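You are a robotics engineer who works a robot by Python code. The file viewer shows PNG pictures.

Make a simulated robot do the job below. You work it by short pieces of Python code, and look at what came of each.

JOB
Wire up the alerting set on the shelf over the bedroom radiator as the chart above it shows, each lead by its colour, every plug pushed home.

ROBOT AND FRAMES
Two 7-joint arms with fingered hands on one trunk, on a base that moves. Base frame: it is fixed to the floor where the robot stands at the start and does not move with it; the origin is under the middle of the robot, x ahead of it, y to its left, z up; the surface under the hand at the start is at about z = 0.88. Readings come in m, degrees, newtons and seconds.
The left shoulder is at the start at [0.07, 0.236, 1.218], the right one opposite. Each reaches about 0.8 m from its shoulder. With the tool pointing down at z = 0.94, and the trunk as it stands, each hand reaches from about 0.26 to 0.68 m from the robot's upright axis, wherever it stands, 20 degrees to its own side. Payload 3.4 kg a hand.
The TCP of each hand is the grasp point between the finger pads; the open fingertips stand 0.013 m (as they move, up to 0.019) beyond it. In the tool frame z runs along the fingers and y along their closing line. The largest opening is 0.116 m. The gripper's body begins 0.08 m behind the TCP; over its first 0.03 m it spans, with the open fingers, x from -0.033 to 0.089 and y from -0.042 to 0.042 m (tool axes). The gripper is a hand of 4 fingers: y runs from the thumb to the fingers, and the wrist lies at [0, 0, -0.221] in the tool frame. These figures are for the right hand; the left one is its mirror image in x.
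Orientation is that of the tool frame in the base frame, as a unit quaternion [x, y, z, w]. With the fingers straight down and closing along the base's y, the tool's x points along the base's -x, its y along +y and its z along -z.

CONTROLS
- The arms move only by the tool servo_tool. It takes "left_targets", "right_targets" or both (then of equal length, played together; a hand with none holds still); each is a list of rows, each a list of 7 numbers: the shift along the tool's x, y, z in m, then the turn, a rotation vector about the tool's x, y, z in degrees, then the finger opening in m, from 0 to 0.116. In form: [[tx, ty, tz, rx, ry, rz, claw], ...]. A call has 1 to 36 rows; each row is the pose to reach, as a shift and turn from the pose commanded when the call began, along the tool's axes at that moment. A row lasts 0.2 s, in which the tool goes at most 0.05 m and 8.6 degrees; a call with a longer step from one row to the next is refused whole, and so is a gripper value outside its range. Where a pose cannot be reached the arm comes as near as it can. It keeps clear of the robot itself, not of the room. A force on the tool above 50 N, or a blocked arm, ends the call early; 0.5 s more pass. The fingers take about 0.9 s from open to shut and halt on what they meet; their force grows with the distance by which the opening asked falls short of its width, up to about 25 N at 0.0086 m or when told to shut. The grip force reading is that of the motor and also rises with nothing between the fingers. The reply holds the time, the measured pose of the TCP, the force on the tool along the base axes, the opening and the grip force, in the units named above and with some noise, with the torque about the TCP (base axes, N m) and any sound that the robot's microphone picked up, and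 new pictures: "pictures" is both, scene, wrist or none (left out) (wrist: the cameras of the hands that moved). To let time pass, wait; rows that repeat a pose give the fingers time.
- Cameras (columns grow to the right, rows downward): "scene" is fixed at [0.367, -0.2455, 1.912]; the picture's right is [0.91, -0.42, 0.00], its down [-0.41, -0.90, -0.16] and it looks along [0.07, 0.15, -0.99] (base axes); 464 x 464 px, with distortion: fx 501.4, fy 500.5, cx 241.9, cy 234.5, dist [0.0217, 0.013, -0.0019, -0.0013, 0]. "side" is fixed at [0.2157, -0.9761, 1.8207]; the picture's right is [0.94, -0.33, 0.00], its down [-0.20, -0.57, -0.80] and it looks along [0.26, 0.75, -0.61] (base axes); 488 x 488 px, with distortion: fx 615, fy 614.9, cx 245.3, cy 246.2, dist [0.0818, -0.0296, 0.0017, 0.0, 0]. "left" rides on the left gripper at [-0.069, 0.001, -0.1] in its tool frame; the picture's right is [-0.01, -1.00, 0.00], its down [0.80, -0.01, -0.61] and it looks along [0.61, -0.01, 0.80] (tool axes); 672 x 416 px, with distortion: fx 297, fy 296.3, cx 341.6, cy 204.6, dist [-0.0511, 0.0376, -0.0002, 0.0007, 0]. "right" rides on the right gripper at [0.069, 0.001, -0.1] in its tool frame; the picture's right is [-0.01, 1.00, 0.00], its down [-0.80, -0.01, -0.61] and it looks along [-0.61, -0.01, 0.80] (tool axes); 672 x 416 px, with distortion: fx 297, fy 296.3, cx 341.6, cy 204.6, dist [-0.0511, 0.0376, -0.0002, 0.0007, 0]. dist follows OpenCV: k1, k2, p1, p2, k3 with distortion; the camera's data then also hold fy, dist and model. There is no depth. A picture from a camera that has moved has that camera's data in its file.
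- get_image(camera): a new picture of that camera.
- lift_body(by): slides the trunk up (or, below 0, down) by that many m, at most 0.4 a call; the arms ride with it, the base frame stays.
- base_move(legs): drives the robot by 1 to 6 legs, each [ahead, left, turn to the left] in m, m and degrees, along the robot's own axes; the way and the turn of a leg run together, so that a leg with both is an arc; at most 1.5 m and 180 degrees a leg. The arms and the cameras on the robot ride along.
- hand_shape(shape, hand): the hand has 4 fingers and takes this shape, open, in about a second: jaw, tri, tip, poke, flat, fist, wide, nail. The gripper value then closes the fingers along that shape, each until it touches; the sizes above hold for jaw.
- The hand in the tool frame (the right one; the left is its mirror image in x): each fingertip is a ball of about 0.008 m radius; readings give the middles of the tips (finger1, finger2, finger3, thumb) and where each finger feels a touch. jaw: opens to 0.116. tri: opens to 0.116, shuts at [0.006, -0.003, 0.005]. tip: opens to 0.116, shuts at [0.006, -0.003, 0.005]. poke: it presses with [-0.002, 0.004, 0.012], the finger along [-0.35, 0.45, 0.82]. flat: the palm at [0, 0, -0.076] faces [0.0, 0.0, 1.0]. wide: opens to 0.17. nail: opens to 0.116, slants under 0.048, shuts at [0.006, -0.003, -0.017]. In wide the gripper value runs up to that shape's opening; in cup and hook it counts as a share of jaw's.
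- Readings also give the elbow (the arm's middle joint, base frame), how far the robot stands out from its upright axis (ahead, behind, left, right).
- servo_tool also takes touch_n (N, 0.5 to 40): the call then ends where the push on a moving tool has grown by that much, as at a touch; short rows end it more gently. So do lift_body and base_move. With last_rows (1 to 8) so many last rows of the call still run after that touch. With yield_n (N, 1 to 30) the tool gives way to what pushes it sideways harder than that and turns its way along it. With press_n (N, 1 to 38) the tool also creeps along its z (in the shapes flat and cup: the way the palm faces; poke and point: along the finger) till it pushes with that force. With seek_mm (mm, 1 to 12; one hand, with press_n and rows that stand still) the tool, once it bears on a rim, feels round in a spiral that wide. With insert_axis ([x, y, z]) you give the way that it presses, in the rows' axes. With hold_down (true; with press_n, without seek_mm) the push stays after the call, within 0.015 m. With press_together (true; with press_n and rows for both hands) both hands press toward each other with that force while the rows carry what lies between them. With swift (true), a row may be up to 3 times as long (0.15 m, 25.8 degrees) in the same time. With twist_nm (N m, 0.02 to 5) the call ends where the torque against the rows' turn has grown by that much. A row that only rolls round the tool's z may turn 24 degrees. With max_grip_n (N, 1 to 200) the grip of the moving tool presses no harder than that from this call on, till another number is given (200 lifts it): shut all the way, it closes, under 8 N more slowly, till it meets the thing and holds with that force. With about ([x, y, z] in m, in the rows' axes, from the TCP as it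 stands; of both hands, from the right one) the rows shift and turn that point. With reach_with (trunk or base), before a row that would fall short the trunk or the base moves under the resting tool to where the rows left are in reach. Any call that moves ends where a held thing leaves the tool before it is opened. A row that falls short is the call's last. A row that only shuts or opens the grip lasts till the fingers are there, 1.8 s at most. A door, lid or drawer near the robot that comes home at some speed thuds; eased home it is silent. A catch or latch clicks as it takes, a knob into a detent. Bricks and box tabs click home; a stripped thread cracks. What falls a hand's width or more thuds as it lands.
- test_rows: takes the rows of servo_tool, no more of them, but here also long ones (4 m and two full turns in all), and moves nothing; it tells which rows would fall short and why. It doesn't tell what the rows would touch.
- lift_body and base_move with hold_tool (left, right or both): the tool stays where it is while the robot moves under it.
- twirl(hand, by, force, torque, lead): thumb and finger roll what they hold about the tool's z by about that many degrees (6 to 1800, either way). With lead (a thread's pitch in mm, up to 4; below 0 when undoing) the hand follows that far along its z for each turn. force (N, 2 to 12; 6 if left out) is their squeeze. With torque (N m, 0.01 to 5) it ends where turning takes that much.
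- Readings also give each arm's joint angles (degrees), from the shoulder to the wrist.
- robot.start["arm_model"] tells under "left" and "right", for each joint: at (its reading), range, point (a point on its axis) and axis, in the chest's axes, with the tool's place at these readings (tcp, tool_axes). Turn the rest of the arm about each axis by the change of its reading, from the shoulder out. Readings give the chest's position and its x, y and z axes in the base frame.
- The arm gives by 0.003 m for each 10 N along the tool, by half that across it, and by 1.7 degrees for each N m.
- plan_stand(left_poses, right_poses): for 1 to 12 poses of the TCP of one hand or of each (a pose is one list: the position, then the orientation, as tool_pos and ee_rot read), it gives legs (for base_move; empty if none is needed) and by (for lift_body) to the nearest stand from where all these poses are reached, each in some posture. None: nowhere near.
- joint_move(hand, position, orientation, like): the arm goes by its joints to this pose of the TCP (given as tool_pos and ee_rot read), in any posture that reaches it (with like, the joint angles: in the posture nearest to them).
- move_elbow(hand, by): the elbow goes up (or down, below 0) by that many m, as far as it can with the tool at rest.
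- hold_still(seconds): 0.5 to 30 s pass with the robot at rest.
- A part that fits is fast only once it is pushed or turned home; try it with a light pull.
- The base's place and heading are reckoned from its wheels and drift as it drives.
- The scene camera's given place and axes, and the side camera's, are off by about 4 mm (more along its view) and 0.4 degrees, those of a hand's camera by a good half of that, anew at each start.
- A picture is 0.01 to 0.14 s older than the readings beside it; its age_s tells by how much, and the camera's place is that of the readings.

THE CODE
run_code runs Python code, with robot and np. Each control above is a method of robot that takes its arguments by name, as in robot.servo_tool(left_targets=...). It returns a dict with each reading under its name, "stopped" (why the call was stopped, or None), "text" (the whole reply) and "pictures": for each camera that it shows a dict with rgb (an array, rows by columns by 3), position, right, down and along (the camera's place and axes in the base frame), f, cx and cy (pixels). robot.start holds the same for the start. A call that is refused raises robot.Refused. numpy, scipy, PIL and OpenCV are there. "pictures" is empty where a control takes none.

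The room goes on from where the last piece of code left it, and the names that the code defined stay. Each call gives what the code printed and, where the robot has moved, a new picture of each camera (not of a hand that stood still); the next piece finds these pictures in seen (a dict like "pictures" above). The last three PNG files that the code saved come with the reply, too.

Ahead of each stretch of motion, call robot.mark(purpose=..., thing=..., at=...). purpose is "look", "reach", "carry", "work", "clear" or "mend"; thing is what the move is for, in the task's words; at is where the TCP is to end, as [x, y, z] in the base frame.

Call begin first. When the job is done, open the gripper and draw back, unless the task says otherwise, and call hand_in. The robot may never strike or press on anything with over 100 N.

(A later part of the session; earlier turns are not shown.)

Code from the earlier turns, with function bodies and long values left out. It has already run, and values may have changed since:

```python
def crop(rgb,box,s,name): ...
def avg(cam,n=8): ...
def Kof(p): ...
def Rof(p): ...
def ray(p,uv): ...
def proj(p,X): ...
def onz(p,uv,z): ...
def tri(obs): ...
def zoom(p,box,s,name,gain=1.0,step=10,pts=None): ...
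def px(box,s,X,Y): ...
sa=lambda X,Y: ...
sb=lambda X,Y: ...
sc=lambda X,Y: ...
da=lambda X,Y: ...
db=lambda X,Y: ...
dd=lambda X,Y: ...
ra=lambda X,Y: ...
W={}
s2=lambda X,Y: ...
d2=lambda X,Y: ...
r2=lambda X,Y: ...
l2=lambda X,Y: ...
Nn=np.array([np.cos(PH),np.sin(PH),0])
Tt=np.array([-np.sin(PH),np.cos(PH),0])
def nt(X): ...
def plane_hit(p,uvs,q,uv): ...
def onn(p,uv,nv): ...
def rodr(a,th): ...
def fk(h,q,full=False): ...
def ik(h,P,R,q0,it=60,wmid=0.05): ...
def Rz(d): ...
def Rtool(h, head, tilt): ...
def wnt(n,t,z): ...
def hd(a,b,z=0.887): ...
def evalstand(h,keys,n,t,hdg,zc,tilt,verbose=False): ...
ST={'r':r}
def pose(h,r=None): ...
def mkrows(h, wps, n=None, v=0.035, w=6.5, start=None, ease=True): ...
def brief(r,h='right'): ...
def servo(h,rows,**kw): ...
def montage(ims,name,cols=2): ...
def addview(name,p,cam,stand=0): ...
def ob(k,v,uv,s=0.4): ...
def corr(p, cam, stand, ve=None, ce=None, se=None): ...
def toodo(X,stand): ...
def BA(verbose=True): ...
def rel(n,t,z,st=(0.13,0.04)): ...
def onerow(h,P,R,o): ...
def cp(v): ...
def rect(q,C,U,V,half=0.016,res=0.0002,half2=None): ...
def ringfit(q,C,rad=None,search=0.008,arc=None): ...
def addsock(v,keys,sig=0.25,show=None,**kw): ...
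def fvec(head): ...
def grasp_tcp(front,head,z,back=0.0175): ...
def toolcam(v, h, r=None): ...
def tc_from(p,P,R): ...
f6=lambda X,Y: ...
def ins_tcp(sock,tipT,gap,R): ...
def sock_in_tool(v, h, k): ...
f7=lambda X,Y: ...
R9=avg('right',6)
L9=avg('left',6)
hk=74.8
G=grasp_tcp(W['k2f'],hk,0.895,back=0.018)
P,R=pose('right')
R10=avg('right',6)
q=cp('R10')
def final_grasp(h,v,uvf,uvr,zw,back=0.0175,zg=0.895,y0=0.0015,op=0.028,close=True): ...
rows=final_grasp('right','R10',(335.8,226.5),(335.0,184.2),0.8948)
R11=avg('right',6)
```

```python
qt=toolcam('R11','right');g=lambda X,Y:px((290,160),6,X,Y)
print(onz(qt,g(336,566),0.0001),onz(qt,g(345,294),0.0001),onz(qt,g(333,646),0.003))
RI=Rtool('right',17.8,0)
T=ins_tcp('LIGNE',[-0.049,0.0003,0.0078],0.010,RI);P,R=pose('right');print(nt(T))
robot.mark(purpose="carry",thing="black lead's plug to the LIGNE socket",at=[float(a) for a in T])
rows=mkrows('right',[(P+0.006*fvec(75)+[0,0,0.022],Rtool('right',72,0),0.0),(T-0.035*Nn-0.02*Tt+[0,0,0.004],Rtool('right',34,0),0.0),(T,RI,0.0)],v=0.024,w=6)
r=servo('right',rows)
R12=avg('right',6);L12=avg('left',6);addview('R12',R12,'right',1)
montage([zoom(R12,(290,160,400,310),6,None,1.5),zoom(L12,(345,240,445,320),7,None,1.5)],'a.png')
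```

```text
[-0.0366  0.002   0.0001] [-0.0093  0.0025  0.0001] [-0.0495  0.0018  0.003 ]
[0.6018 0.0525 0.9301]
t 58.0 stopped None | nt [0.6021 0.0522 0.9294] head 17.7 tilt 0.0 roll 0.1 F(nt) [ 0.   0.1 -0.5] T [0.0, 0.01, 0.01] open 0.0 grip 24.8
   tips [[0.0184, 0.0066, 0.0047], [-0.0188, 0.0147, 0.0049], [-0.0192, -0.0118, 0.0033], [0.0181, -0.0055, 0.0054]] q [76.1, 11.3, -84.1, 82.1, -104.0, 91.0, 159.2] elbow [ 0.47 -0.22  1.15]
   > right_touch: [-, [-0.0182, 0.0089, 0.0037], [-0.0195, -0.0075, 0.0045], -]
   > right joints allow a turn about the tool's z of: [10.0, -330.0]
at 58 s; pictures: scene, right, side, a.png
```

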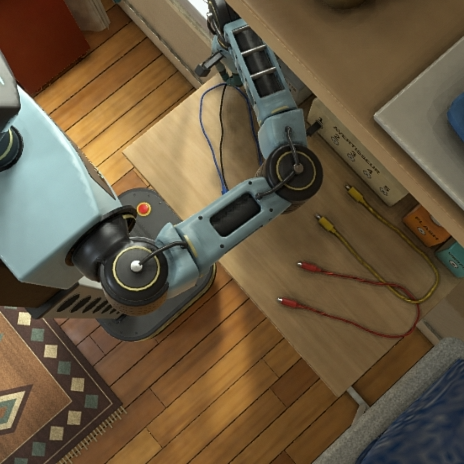

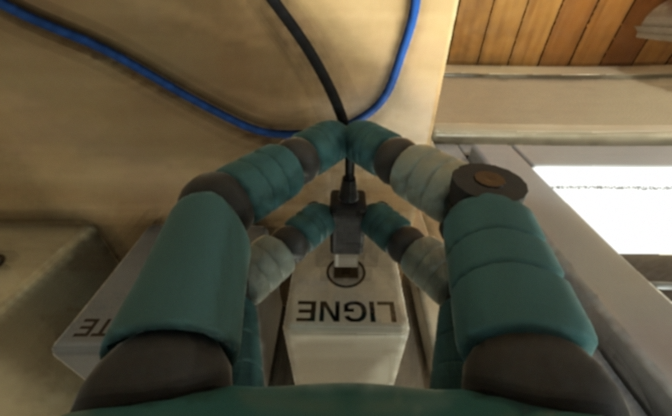

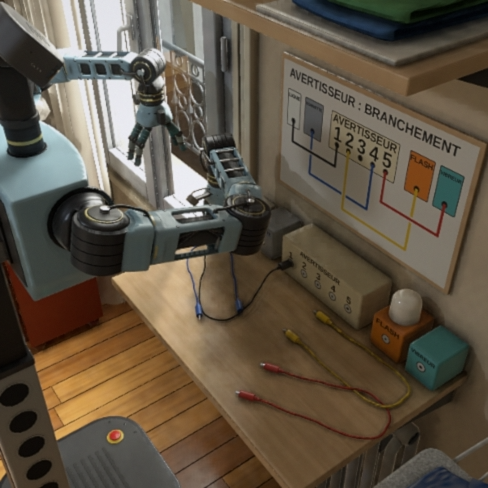

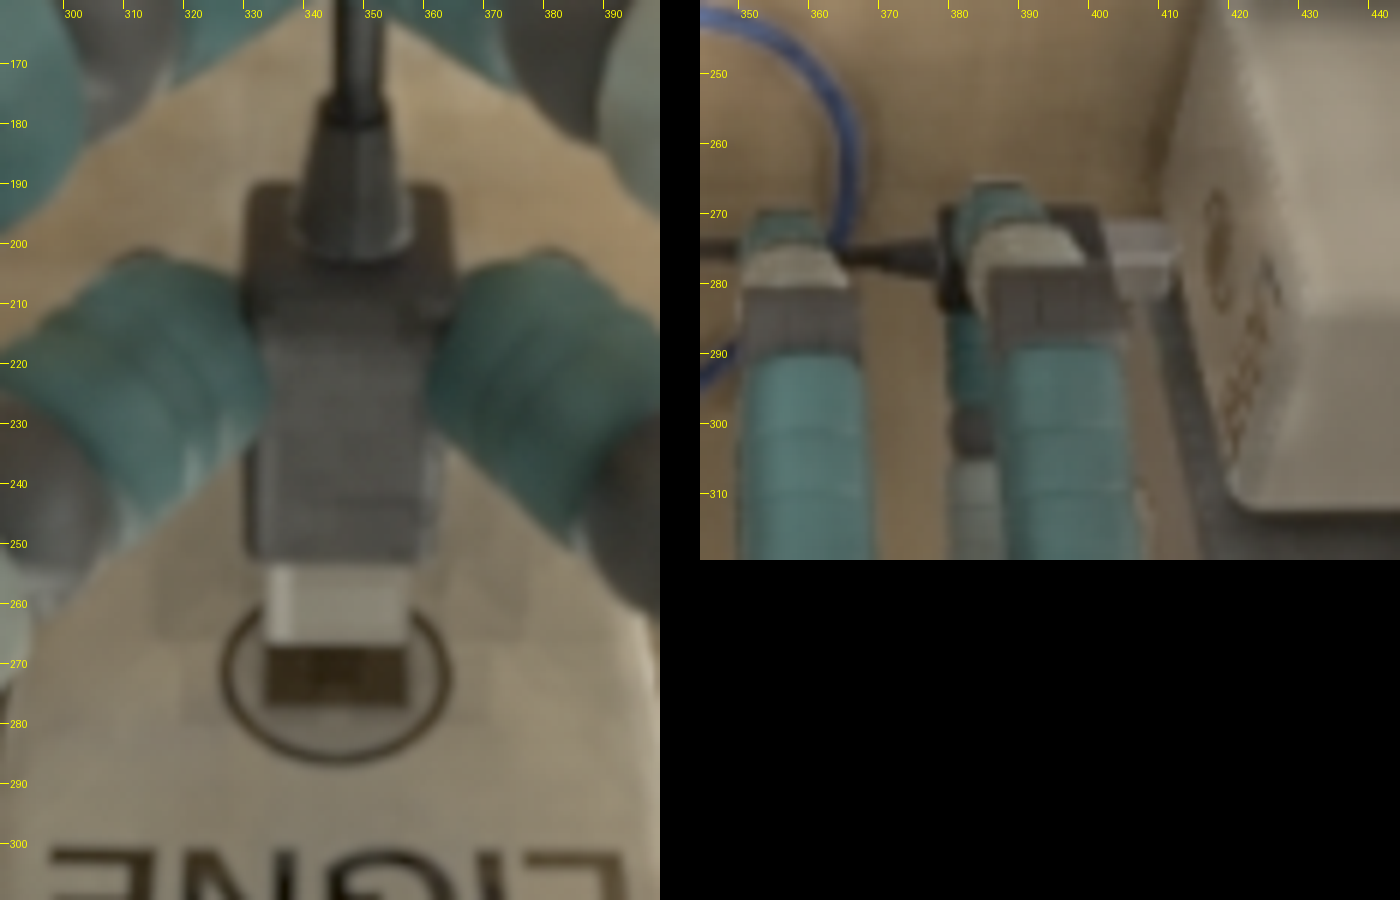

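```python
def feed(h,dy,dz,dist,touch=5):
    P,R=pose(h);a=R.T@Nn;off=np.array([0,dy,dz])
    xs=[0.002]+list(np.arange(0.005,dist+1e-6,0.003))
    rows=[[*map(float,a*x+off*(0.7 if i==0 else 1)),0,0,0,0.0] for i,x in enumerate(xs)]
    return servo(h,rows,touch_n=touch)
def press(h,n=24,k=9,off=(0,0,0)):
    P,R=pose(h);a=R.T@Nn
    return servo(h,[[*off,0,0,0,0.0]]*k,press_n=n,insert_axis=[float(x) for x in a])
robot.mark(purpose="work",thing="black lead's plug into the LIGNE socket",at=[float(a) for a in ins_tcp('LIGNE',[-0.0366,0.0003,0.007],0,RI)])
r=feed('right',0,0.0008,0.020)
n_=nt(r['right_tool_pos'])[0];print('depth',n_+0.0495-0.6608)
if n_+0.0495-0.6608>0.004: r=press('right')
R9=avg('right',6);L9=avg('left',6)
montage([zoom(R9,(290,160,400,310),6,None,1.5),zoom(L9,(345,240,445,320),7,None,1.5)],'a.png')
```

```text
t 60.2 stopped stopped in row 7 (right hand): the force on the tool changed by as much as was asked; the commanded pose now lies on the row's line, as far along as the tool got | nt [0.6174 0.0528 0.9277] head 17.8 tilt 0.0 roll 0.1 F(nt) [-1.7  0.3 -1. ] T [-0.01, -0.04, 0.01] open 0.0 grip 25.3
   tips [[0.0184, 0.0066, 0.0047], [-0.0188, 0.0147, 0.0049], [-0.0192, -0.0118, 0.0033], [0.0181, -0.0055, 0.0054]] q [76.5, 9.6, -83.9, 77.2, -103.8, 90.4, 155.8] elbow [ 0.47 -0.22  1.16]
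   > right_touch: [-, [-0.0181, 0.0088, 0.0039], [-0.019, -0.0067, 0.0039], -]
   > right joints allow a turn about the tool's z of: [20.0, -320.0]
   > stopped in row 7 (right hand): the force on the tool changed by as much as was asked; the commanded pose now lies on the row's line, as far along as the tool got
depth 0.006112848179248176
t 62.2 stopped None | nt [0.6248 0.0523 0.9285] head 17.8 tilt -0.3 roll 0.2 F(nt) [-20.4  -1.9  -1.7] T [-0.05, 0.11, 0.01] open 0.0 grip 25.0
   tips [[0.0184, 0.0066, 0.0047], [-0.0188, 0.0147, 0.0049], [-0.0192, -0.0118, 0.0033], [0.0181, -0.0055, 0.0054]] q [76.7, 8.1, -83.9, 72.9, -103.3, 90.2, 153.1] elbow [ 0.47 -0.21  1.16]
   > left_mean force: [0.17, 0.04, -0.03]
   > right_mean force: [-12.02, -4.29, -1.07]
   > right_touch: [-, [-0.0182, 0.0097, 0.0036], [-0.0195, -0.0075, 0.0041], -]
   > right joints allow a turn about the tool's z of: [20.0, -320.0]
   > heard: snap
at 62 s; pictures: scene, right, side, a.png
```

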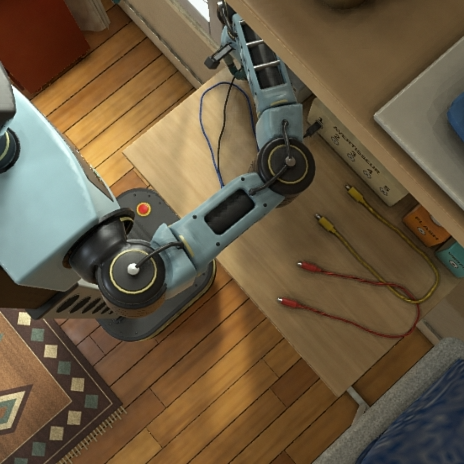

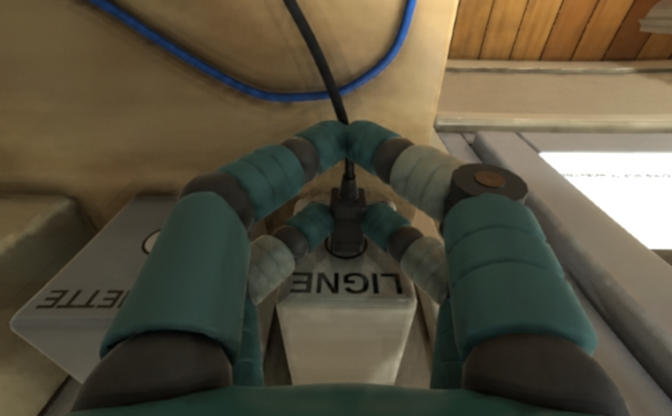

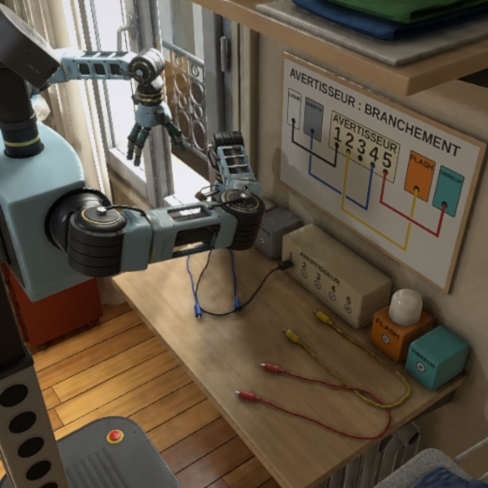

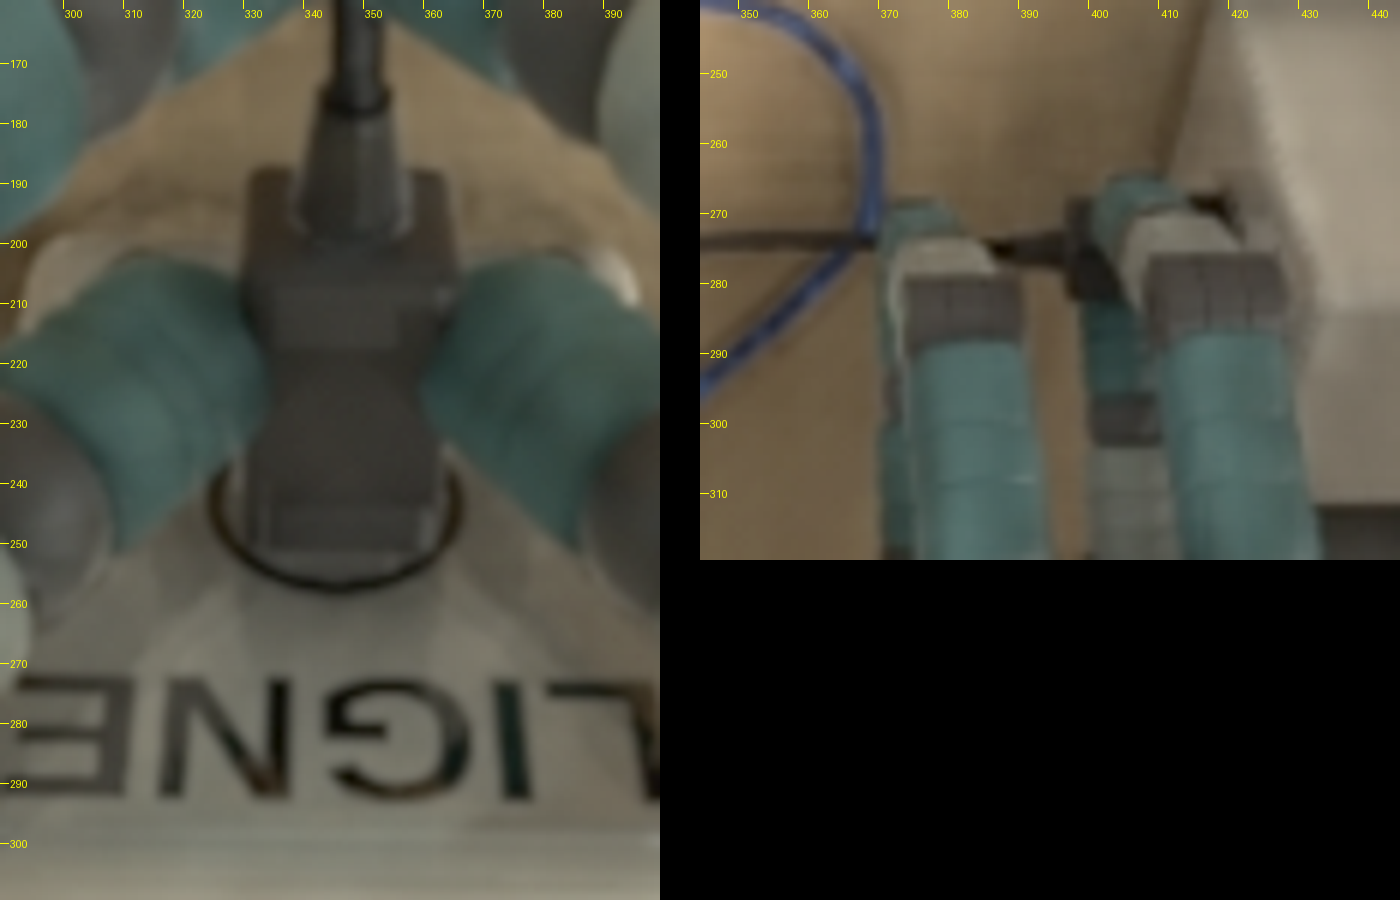

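```python
d=fk('right',[77.3,42.2,-84.7,93.3,-98.9,88.0,140.9])[0]-fk('right',[77.1,44.3,-84.5,97.2,-99.7,87.6,143.0])[0];print(d,29.8/d[0]/1000)
KN=29.8/d[0]
def pull(h,want=3.0,k=None):
    P,R=pose(h);a=R.T@Nn;F=-nt(ST['r'][h+'_contact_force'])[0];x=(F+want)/(k or KN);print('back',x)
    return servo(h,[[*map(float,-a*x*u),0,0,0,0.0] for u in [0.5,0.85,1,1,1]])
r=pull('right')
```

```text
[ 0.0086  0.0011 -0.0025] 3.451942556515532
back 0.00678302576193995
t 63.2 stopped None | nt [0.6257 0.0541 0.9281] head 17.8 tilt 0.0 roll 0.1 F(nt) [-6.1 -0.1 -0.9] T [-0.03, 0.01, 0.04] open 0.0 grip 25.4
   tips [[0.0184, 0.0066, 0.0047], [-0.0188, 0.0147, 0.0049], [-0.0192, -0.0118, 0.0033], [0.0181, -0.0055, 0.0054]] q [76.7, 8.8, -83.9, 74.9, -103.6, 90.2, 154.3] elbow [ 0.47 -0.21  1.16]
   > left_mean force: [0.07, 0.04, -0.11]
   > right_mean force: [-6.33, -1.93, -1.62]
   > right_touch: [-, [-0.0178, 0.0088, 0.0039], [-0.0184, -0.0066, 0.0035], -]
   > right joints allow a turn about the tool's z of: [20.0, -320.0]
at 63 s; pictures: scene, side
```

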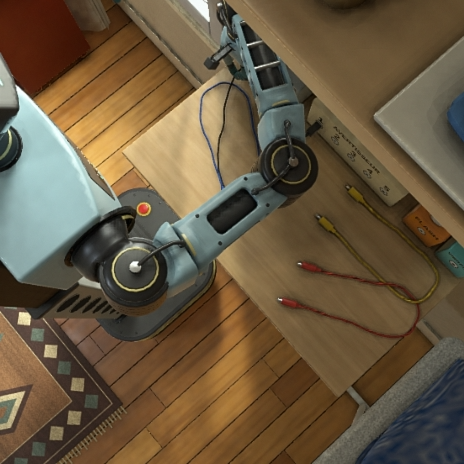

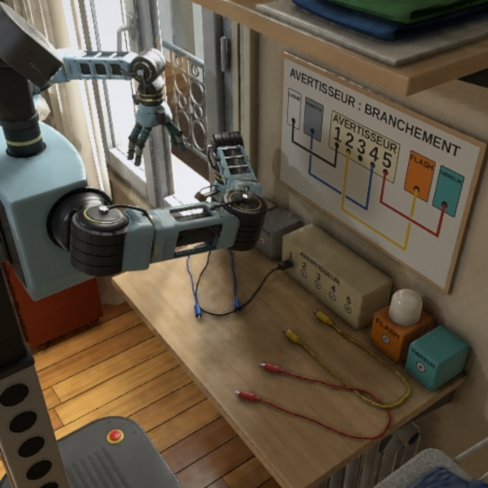

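```python
KN=2100.
r=pull('right')
ok=nt(r['right_contact_force'])[0]>1.2 and nt(r['right_tool_pos'])[0]>0.6228
print(ok)
if ok:
    P,R=pose('right')
    robot.mark(purpose="clear",thing="black lead's plug in the LIGNE socket",at=[float(a) for a in P-0.012*Nn+[0,0,0.03]])
    r=servo('right',[[0,0,0,0,0,0,0.028]])
    hy=110.3;G=grasp_tcp(W['y2']+0.014*fvec(hy),hy,0.895)
    robot.mark(purpose="reach",thing="yellow lead's plug",at=[float(a) for a in G])
    P,R=pose('right')
    rows=mkrows('right',[(P-0.02*Nn+[0,0,0.03],Rtool('right',20,0),0.028),(wnt(0.545,-0.14,0.99),Rtool('right',62,0),0.028),(G+0.015*Tt+[0,0,0.05],Rtool('right',hy-6,0),0.028),(G+[0,0,0.024],Rtool('right',hy,0),0.028)],v=0.036,w=6.3)
    print(len(rows),robot.test_rows(right_targets=rows)['text'])
    r=servo('right',rows)
    R13=avg('right',6);addview('R13',R13,'right',1)
    q=cp('R13');zoom(R13,(270,110,420,290),6,'a.png',1.4,10,pts=proj(q,[W['y2']]))
```

```text
back 0.004334101666609755
t 64.3 stopped None | nt [0.6239 0.0526 0.9288] head 17.7 tilt 0.1 roll 0.1 F(nt) [ 5.3  0.9 -0.4] T [-0.02, 0.0, 0.03] open 0.0 grip 25.4
   tips [[0.0184, 0.0066, 0.0047], [-0.0188, 0.0147, 0.0049], [-0.0192, -0.0118, 0.0033], [0.0181, -0.0055, 0.0054]] q [76.6, 9.3, -83.9, 76.2, -104.0, 90.2, 155.3] elbow [ 0.47 -0.21  1.16]
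   > left_mean force: [0.3, 0.12, 0.58]
   > right_mean force: [3.64, 2.04, -1.6]
   > right_touch: [-, [-0.0176, 0.0085, 0.0044], [-0.019, -0.0064, 0.0041], -]
   > right joints allow a turn about the tool's z of: [20.0, -320.0]
True
t 66.6 stopped None | nt [0.6225 0.0518 0.9295] head 17.8 tilt -0.1 roll 0.0 F(nt) [-0.3 -0.  -0.7] T [0.0, 0.03, 0.02] open 0.0273 grip 0.0
   tips [[0.0189, 0.0226, 0.0045], [-0.0188, 0.0232, 0.0052], [-0.0192, -0.0217, 0.0055], [0.0178, -0.0225, 0.0042]] q [76.7, 9.4, -83.9, 76.0, -103.8, 90.3, 155.0] elbow [ 0.47 -0.21  1.16]
   > left_mean force: [0.2, -0.02, -0.13]
   > right_mean force: [0.63, 0.51, -0.12]
   > right joints allow a turn about the tool's z of: [20.0, -320.0]
19 every row is in reach
right fingertips at the last pose, as now bent (base frame): [[0.591, -0.185, 0.913], [0.577, -0.15, 0.913], [0.62, -0.134, 0.913], [0.632, -0.169, 0.913]]
t 71.0 stopped None | nt [ 0.5342 -0.3288  0.9163] head 110.0 tilt 0.1 roll -0.2 F(nt) [-0.6 -0.  -0.5] T [0.01, 0.04, 0.0] open 0.0273 grip 0.0
   tips [[0.0189, 0.0226, 0.0045], [-0.0188, 0.0232, 0.0052], [-0.0192, -0.0217, 0.0055], [0.0178, -0.0225, 0.0042]] q [67.1, 82.3, -79.5, 114.5, -97.9, 79.8, 29.4] elbow [ 0.27 -0.46  1.2 ]
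   > right joints allow a turn about the tool's z of: [140.0, -200.0]
at 71 s; pictures: scene, right, side, a.png
```

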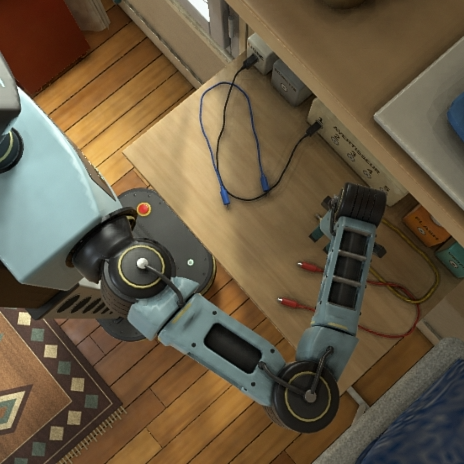

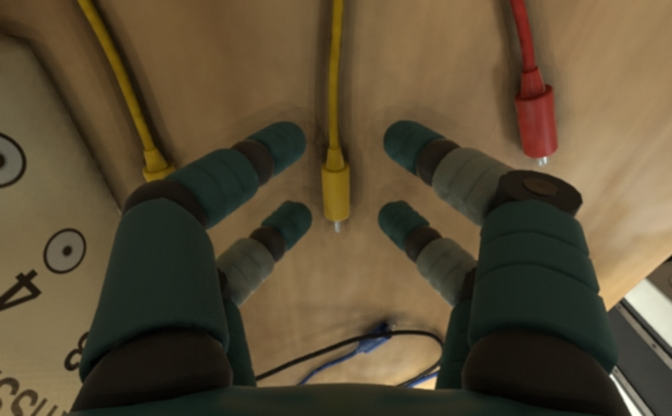

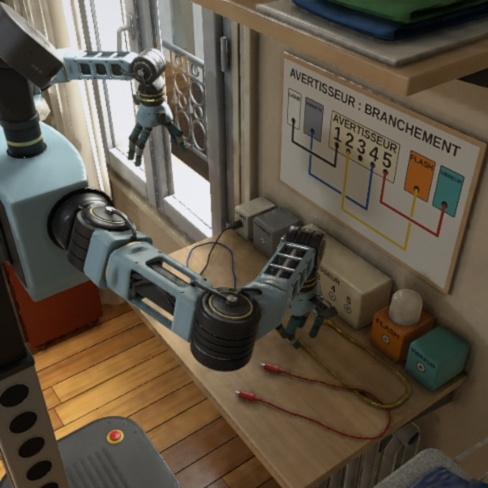

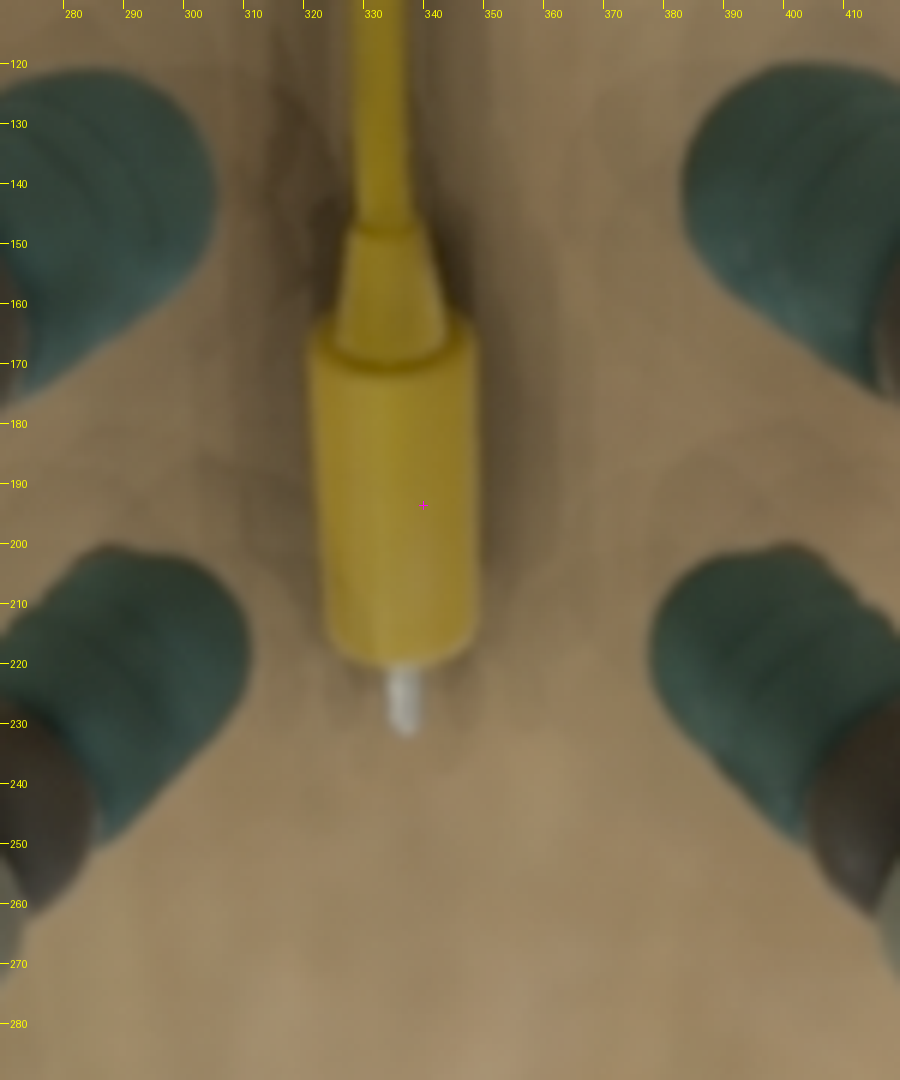

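```python
S1=avg('scene',6);D1=avg('side',6)
rows=final_grasp('right','R13',(336.4,219.8),(334.4,173.0),0.895,zg=0.8944)
r=servo('right',rows)
R14=avg('right',6);addview('R14',R14,'right',1)
zoom(R14,(290,160,400,310),6,'a.png',1.5)
zoom(S1,(185,40,345,220),6,'b.png',1.4)
```

```text
front [-0.0334 -0.0026  0.0213] rear [-0.0048 -0.0031  0.0213] len 0.02853756123754562 yaw -1.0097681326391994 shift [ 0.0031 -0.0048] 0.02190000000000003
t 73.9 stopped None | nt [ 0.54   -0.3315  0.8963] head 111.0 tilt 0.3 roll -0.1 F(nt) [0.6 0.2 2.4] T [0.01, 0.06, 0.0] open 0.0002 grip 24.8
   tips [[0.0189, 0.0089, 0.0064], [-0.019, 0.0117, 0.004], [-0.0196, -0.0107, 0.0044], [0.0179, -0.0037, 0.0059]] q [65.1, 80.4, -80.7, 111.6, -99.4, 77.1, 27.7] elbow [ 0.27 -0.46  1.19]
   > left_mean force: [0.32, -0.06, -0.11]
   > right_mean force: [-0.07, 0.05, 0.34]
   > right_touch: [-, [-0.0178, 0.007, 0.006], [-0.0198, -0.006, 0.0065], -]
   > right joints allow a turn about the tool's z of: [140.0, -200.0]
at 75 s; pictures: scene, right, side, a.png, b.png
```

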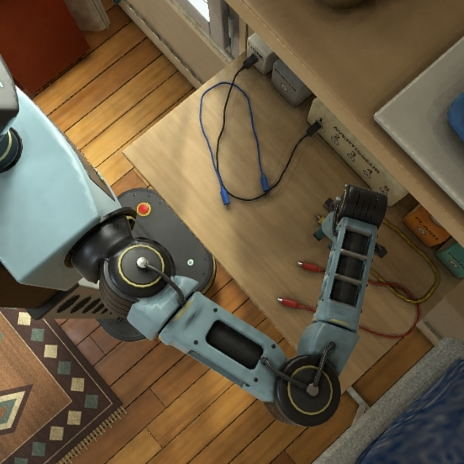

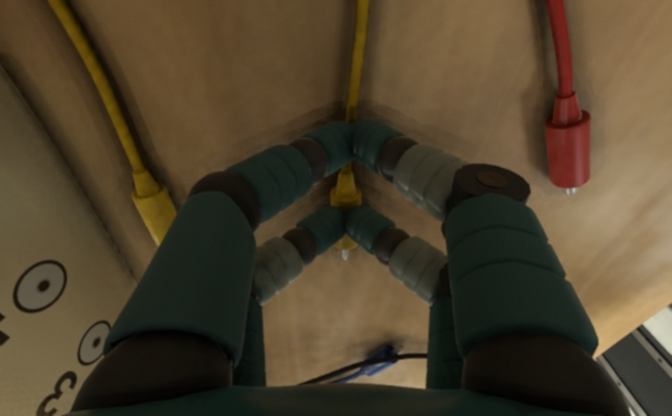

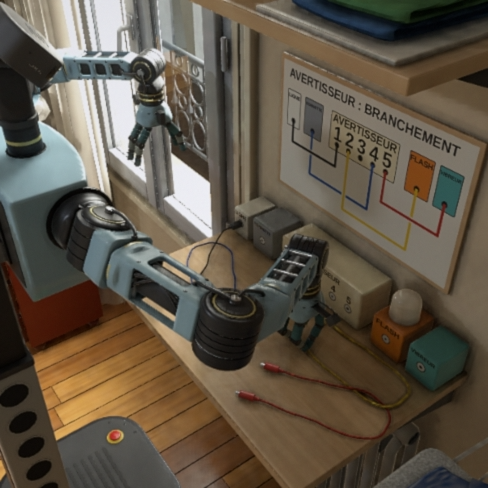

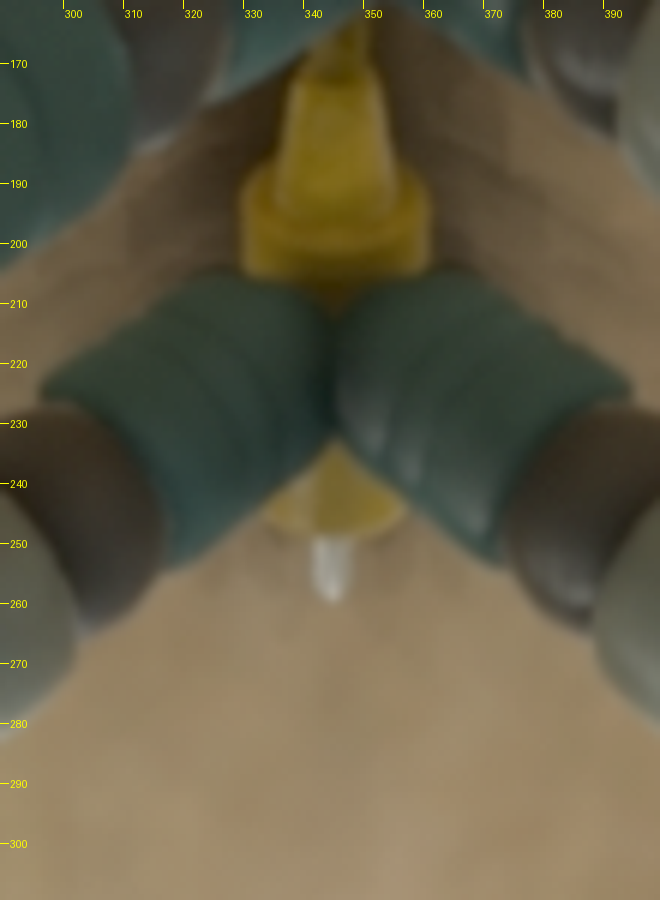

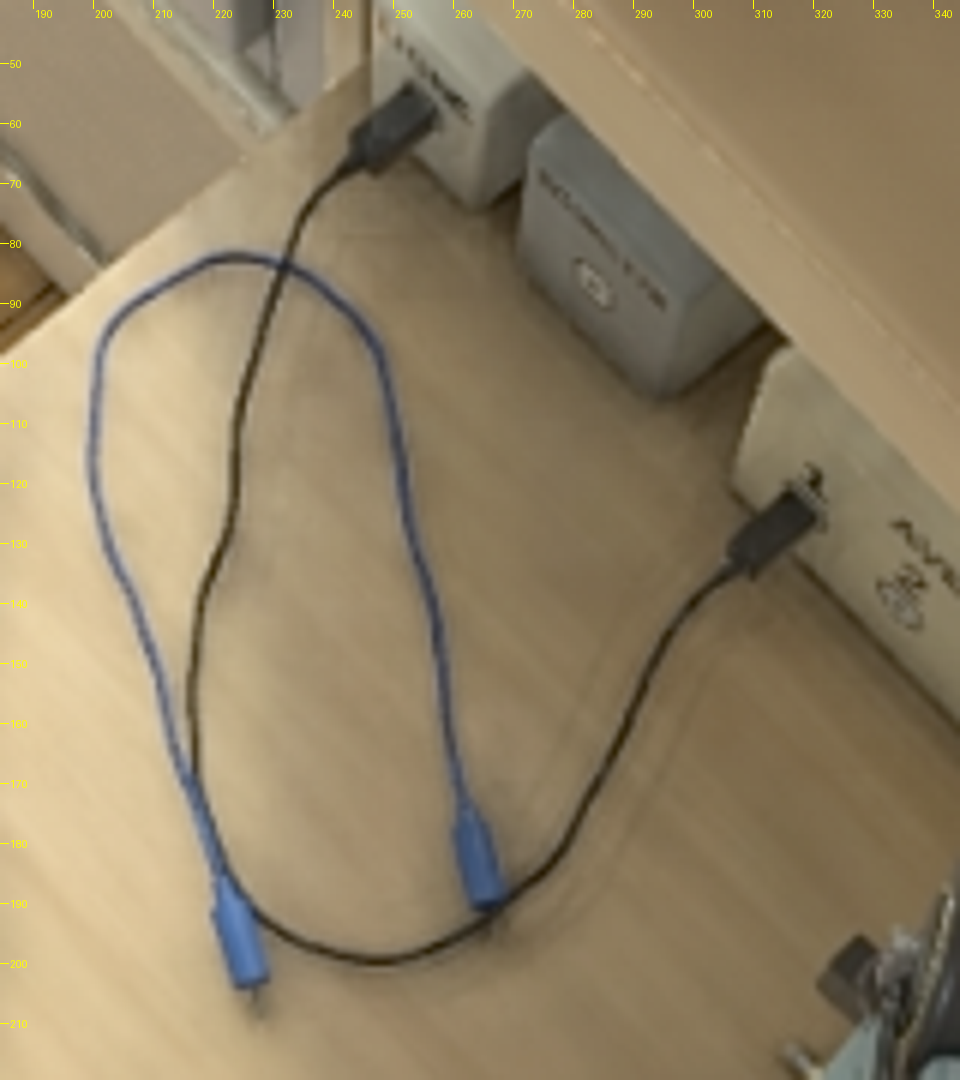

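```python
r=robot.hold_still(seconds=0.5);ST['r']=r;brief(r)
R14=avg('right',6)
zoom(R14,(270,110,420,290),6,'a.png',1.5)
```

```text
t 75.1 stopped None | nt [ 0.5393 -0.3307  0.8998] head 110.9 tilt 0.5 roll -0.1 F(nt) [-0.7 -0.8  9.3] T [0.14, 0.07, 0.02] open 0.0002 grip 5.4
   tips [[0.019, 0.0083, 0.0066], [-0.0185, 0.0081, 0.003], [-0.0185, -0.0069, 0.0022], [0.018, -0.0023, 0.005]] q [65.3, 80.6, -80.4, 111.5, -98.9, 77.3, 27.4] elbow [ 0.27 -0.47  1.19]
   > left_mean force: [0.06, 0.12, 0.08]
   > right_mean force: [-0.17, -0.28, 9.12]
   > right_touch: [-, [-0.019, 0.0038, 0.0068], [-0.0193, -0.003, 0.0068], -]
at 75 s; pictures: scene, side, a.png
```

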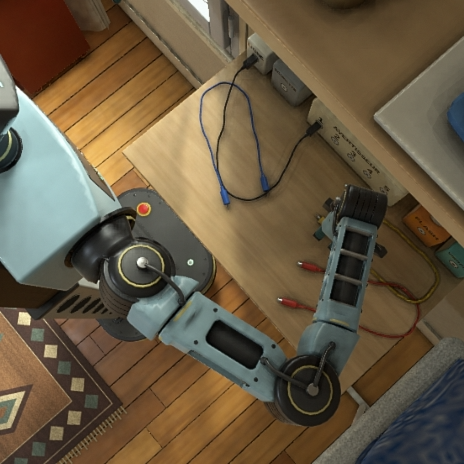

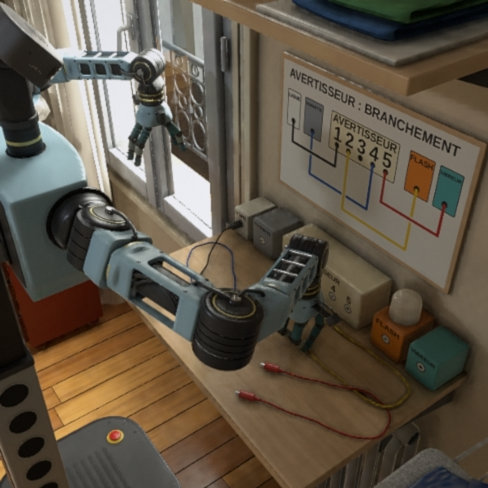

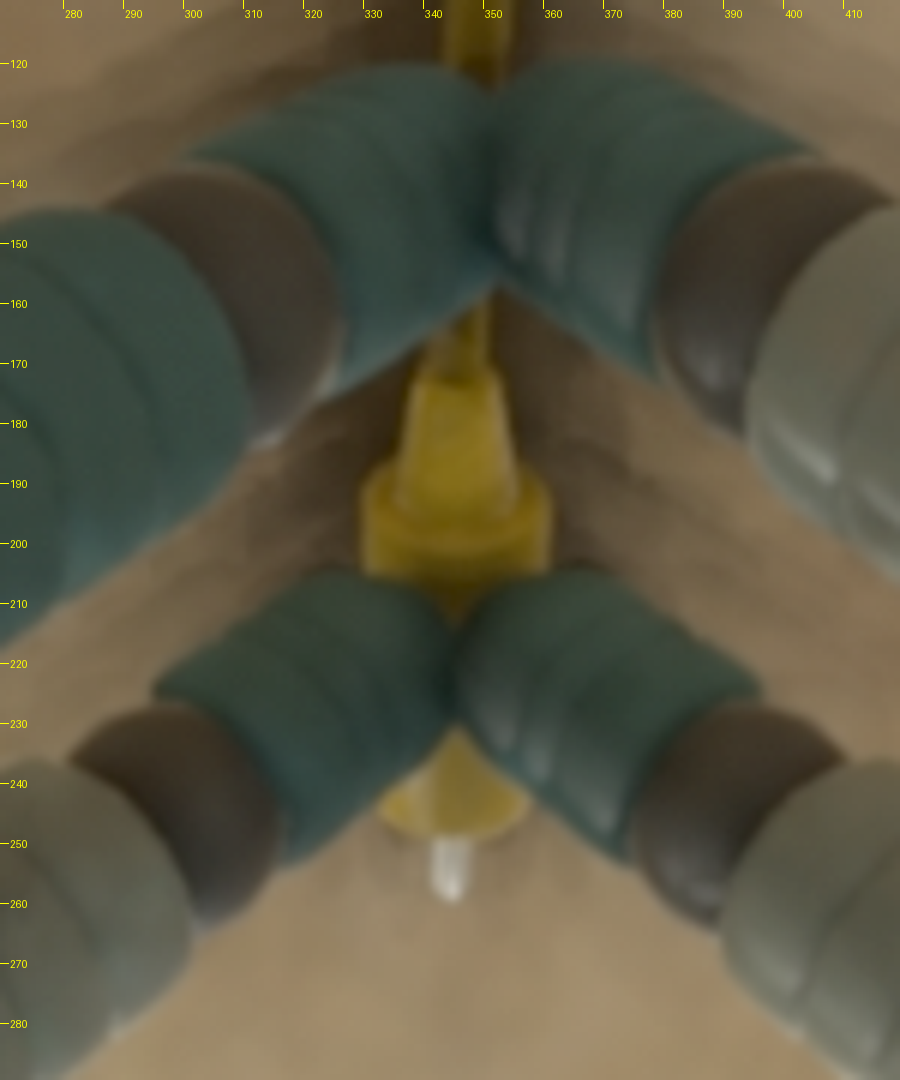

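```python
P,R=pose('right')
robot.mark(purpose="mend",thing="yellow lead's plug",at=[float(P[0]),float(P[1]),0.893])
r=servo('right',[[0,0,0,0,0,0,0.026]])
R15=avg('right',3)
r=servo('right',[[0,0,0,0,0,0,0.026]]*5,press_n=7)
R16=avg('right',3)
montage([zoom(R15,(290,160,400,290),6,None,1.5),zoom(R16,(290,160,400,290),6,None,1.5)],'a.png')
```

```text
t 78.0 stopped None | nt [ 0.5388 -0.3298  0.901 ] head 111.0 tilt 0.2 roll -0.3 F(nt) [-0.1 -0.1 -0.6] T [0.0, 0.0, -0.02] open 0.0248 grip 0.0
   tips [[0.0196, 0.021, 0.0054], [-0.0181, 0.0207, 0.0044], [-0.0193, -0.0214, 0.0043], [0.0178, -0.0218, 0.0047]] q [65.4, 80.8, -80.3, 112.4, -99.3, 77.6, 28.1] elbow [ 0.27 -0.47  1.19]
   > left_mean force: [0.04, 0.03, -0.02]
   > right_mean force: [-0.16, 0.22, 0.53]
   > right joints allow a turn about the tool's z of: [140.0, -200.0]
t 79.4 stopped None | nt [ 0.5389 -0.33    0.894 ] head 111.0 tilt -0.1 roll -0.3 F(nt) [-1.5  0.1  8.6] T [-0.09, 0.09, 0.06] open 0.0254 grip 0.1
   tips [[0.0196, 0.021, 0.0054], [-0.0181, 0.0207, 0.0044], [-0.0193, -0.0214, 0.0043], [0.0178, -0.0218, 0.0047]] q [64.6, 80.2, -80.6, 111.6, -100.0, 76.7, 28.1] elbow [ 0.27 -0.46  1.19]
   > left_mean force: [-0.15, 0.01, -0.02]
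   > right_mean force: [0.06, -0.26, 3.03]
   > right_touch: [[0.0193, 0.0234, 0.0137], [-0.0181, 0.0237, 0.0139], -, [0.0193, -0.0233, 0.014]]
   > right joints allow a turn about the tool's z of: [140.0, -200.0]
at 79 s; pictures: scene, right, side, a.png
```

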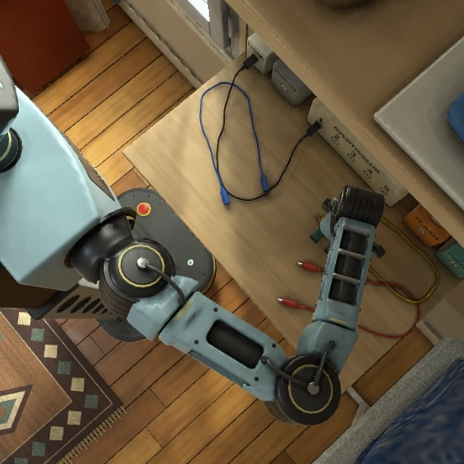

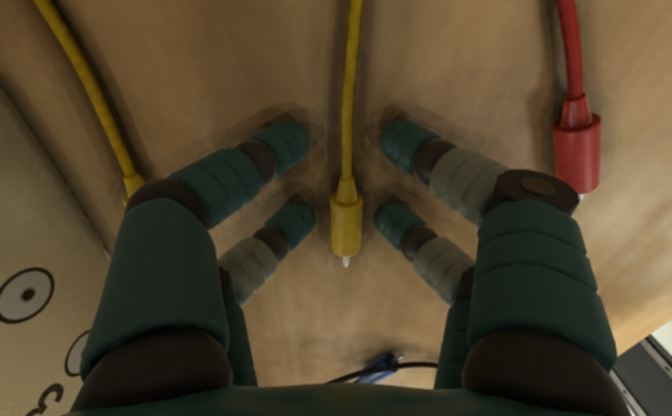

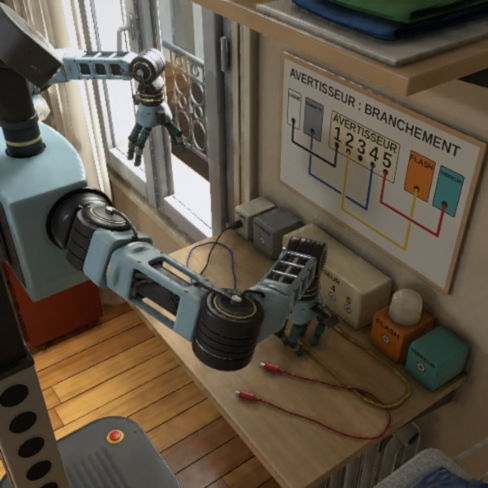

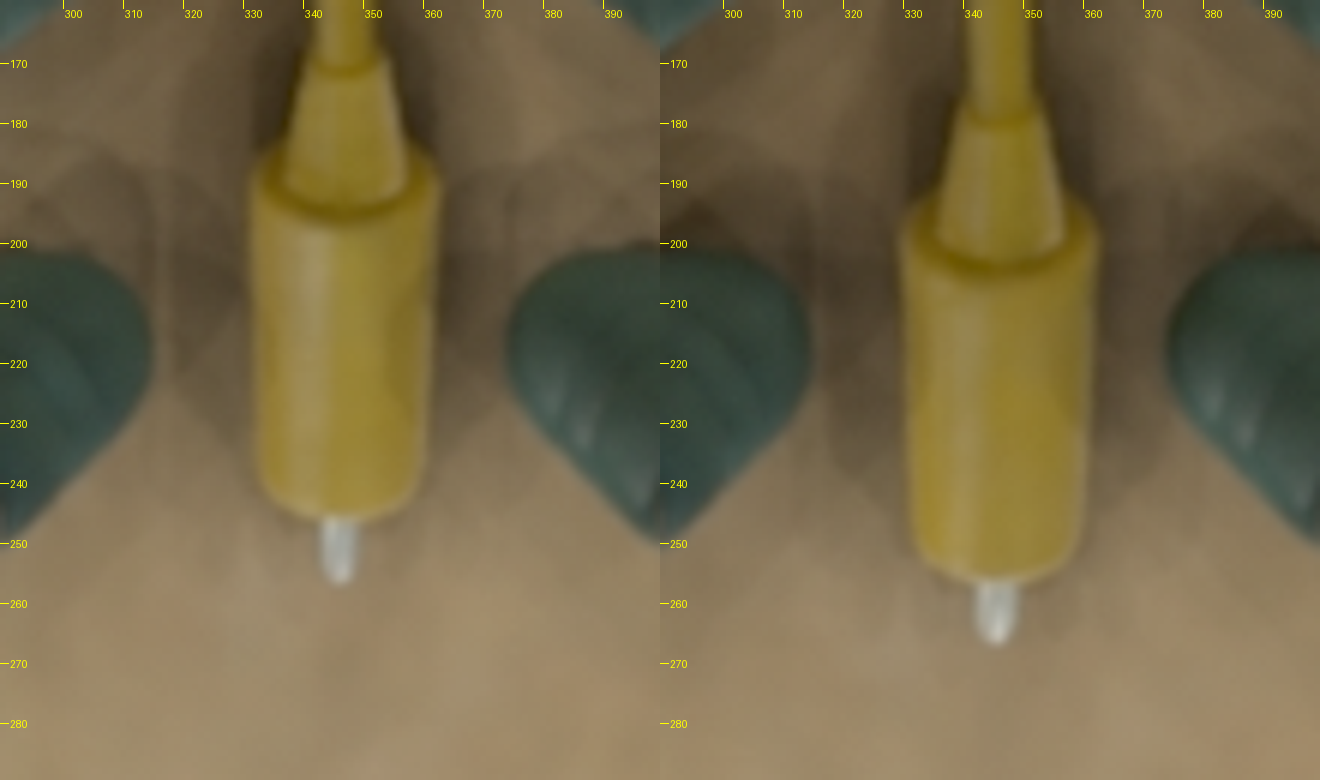

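```python
r=servo('right',[[0,0,0,0,0,0,0.0]]*2,press_n=7,max_grip_n=14)
R15=avg('right',3)
zoom(R15,(270,110,420,290),6,'a.png',1.5)
```

```text
t 80.4 stopped None | nt [ 0.5386 -0.3295  0.8945] head 111.2 tilt 0.1 roll -0.3 F(nt) [ 0.3 -1.   8. ] T [0.12, 0.1, 0.04] open 0.0044 grip 0.1
   tips [[0.0187, 0.0113, 0.0048], [-0.0196, 0.0156, 0.0052], [-0.0189, -0.0114, 0.0051], [0.0189, -0.009, 0.0055]] q [64.6, 80.3, -80.6, 111.7, -99.9, 76.7, 28.0] elbow [ 0.27 -0.46  1.19]
   > left_mean force: [0.02, -0.22, 0.11]
   > right_mean force: [0.03, -0.58, 8.44]
   > right_touch: [-, [-0.0179, 0.0147, 0.0123], [-0.018, -0.0116, 0.0116], -]
   > right joints allow a turn about the tool's z of: [140.0, -200.0]
at 81 s; pictures: scene, right, side, a.png
```

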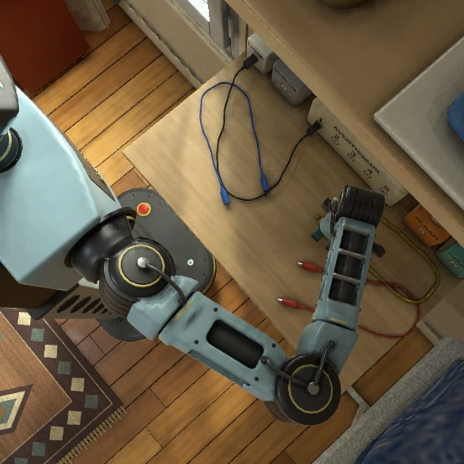

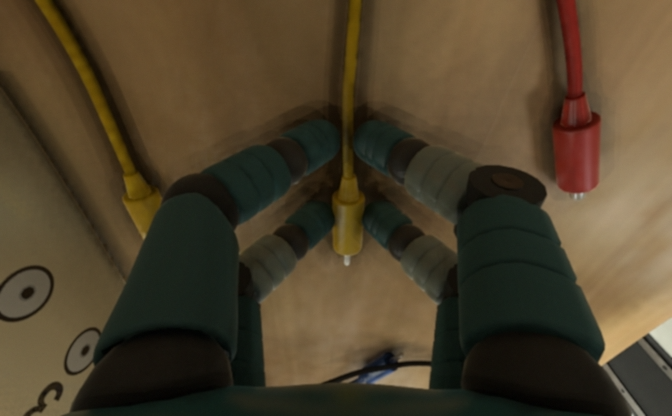

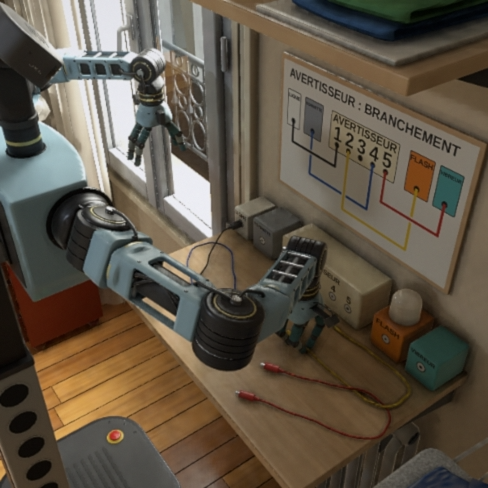

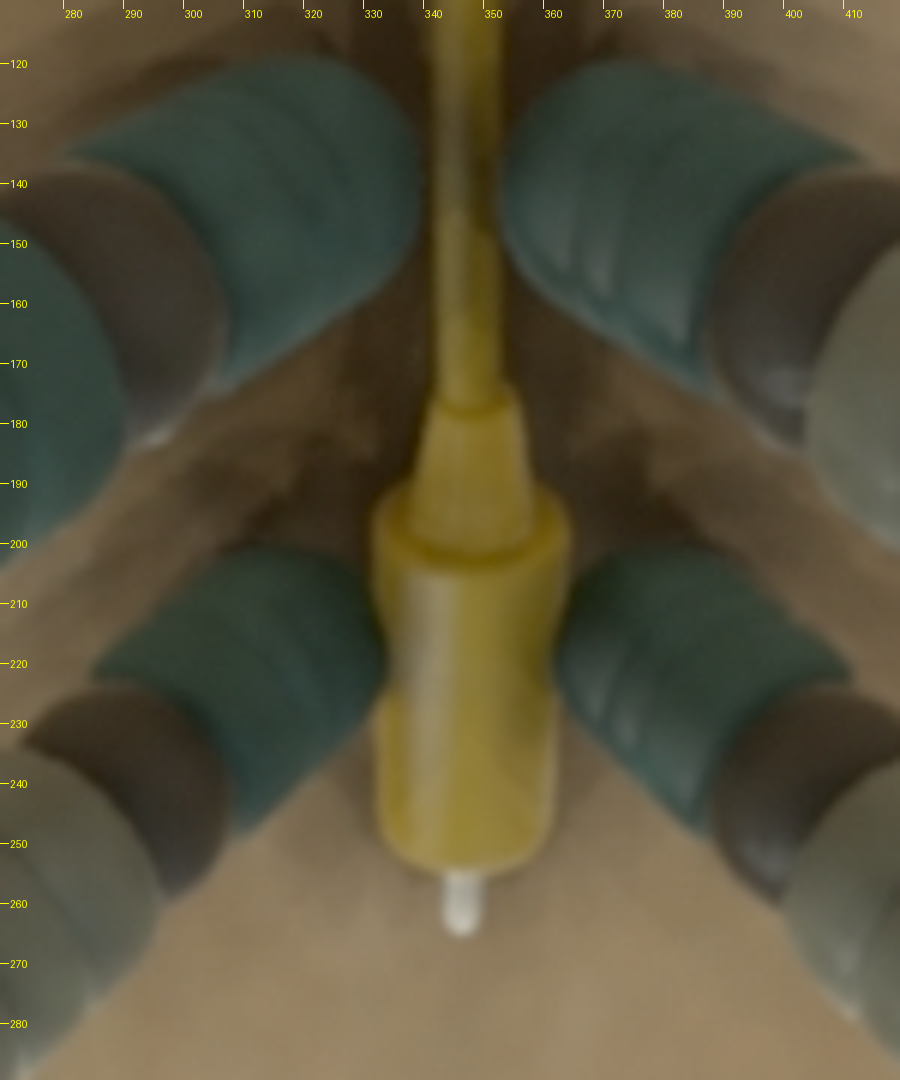

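```python
r=robot.hold_still(seconds=0.5);ST['r']=r;brief(r)
R15=avg('right',3)
zoom(R15,(270,110,420,290),6,'a.png',1.5)
```

```text
t 81.0 stopped None | nt [ 0.5382 -0.3295  0.8953] head 111.0 tilt -0.2 roll -0.4 F(nt) [ 0.1 -0.7  8.9] T [-0.13, -0.06, -0.01] open 0.0 grip 13.0
   tips [[0.0183, 0.0085, 0.0057], [-0.0196, 0.0156, 0.0052], [-0.0189, -0.0128, 0.0034], [0.0189, -0.0059, 0.0063]] q [64.7, 80.2, -80.5, 111.9, -100.3, 76.9, 28.3] elbow [ 0.27 -0.47  1.19]
   > left_mean force: [0.26, -0.2, -0.06]
   > right_mean force: [0.41, 0.1, 9.21]
   > right_touch: [[0.0172, 0.0102, 0.015], [-0.018, 0.0081, 0.0057], [-0.019, -0.006, 0.0053], [0.0157, -0.0072, 0.0148]]
at 81 s; pictures: scene, side, a.png
```

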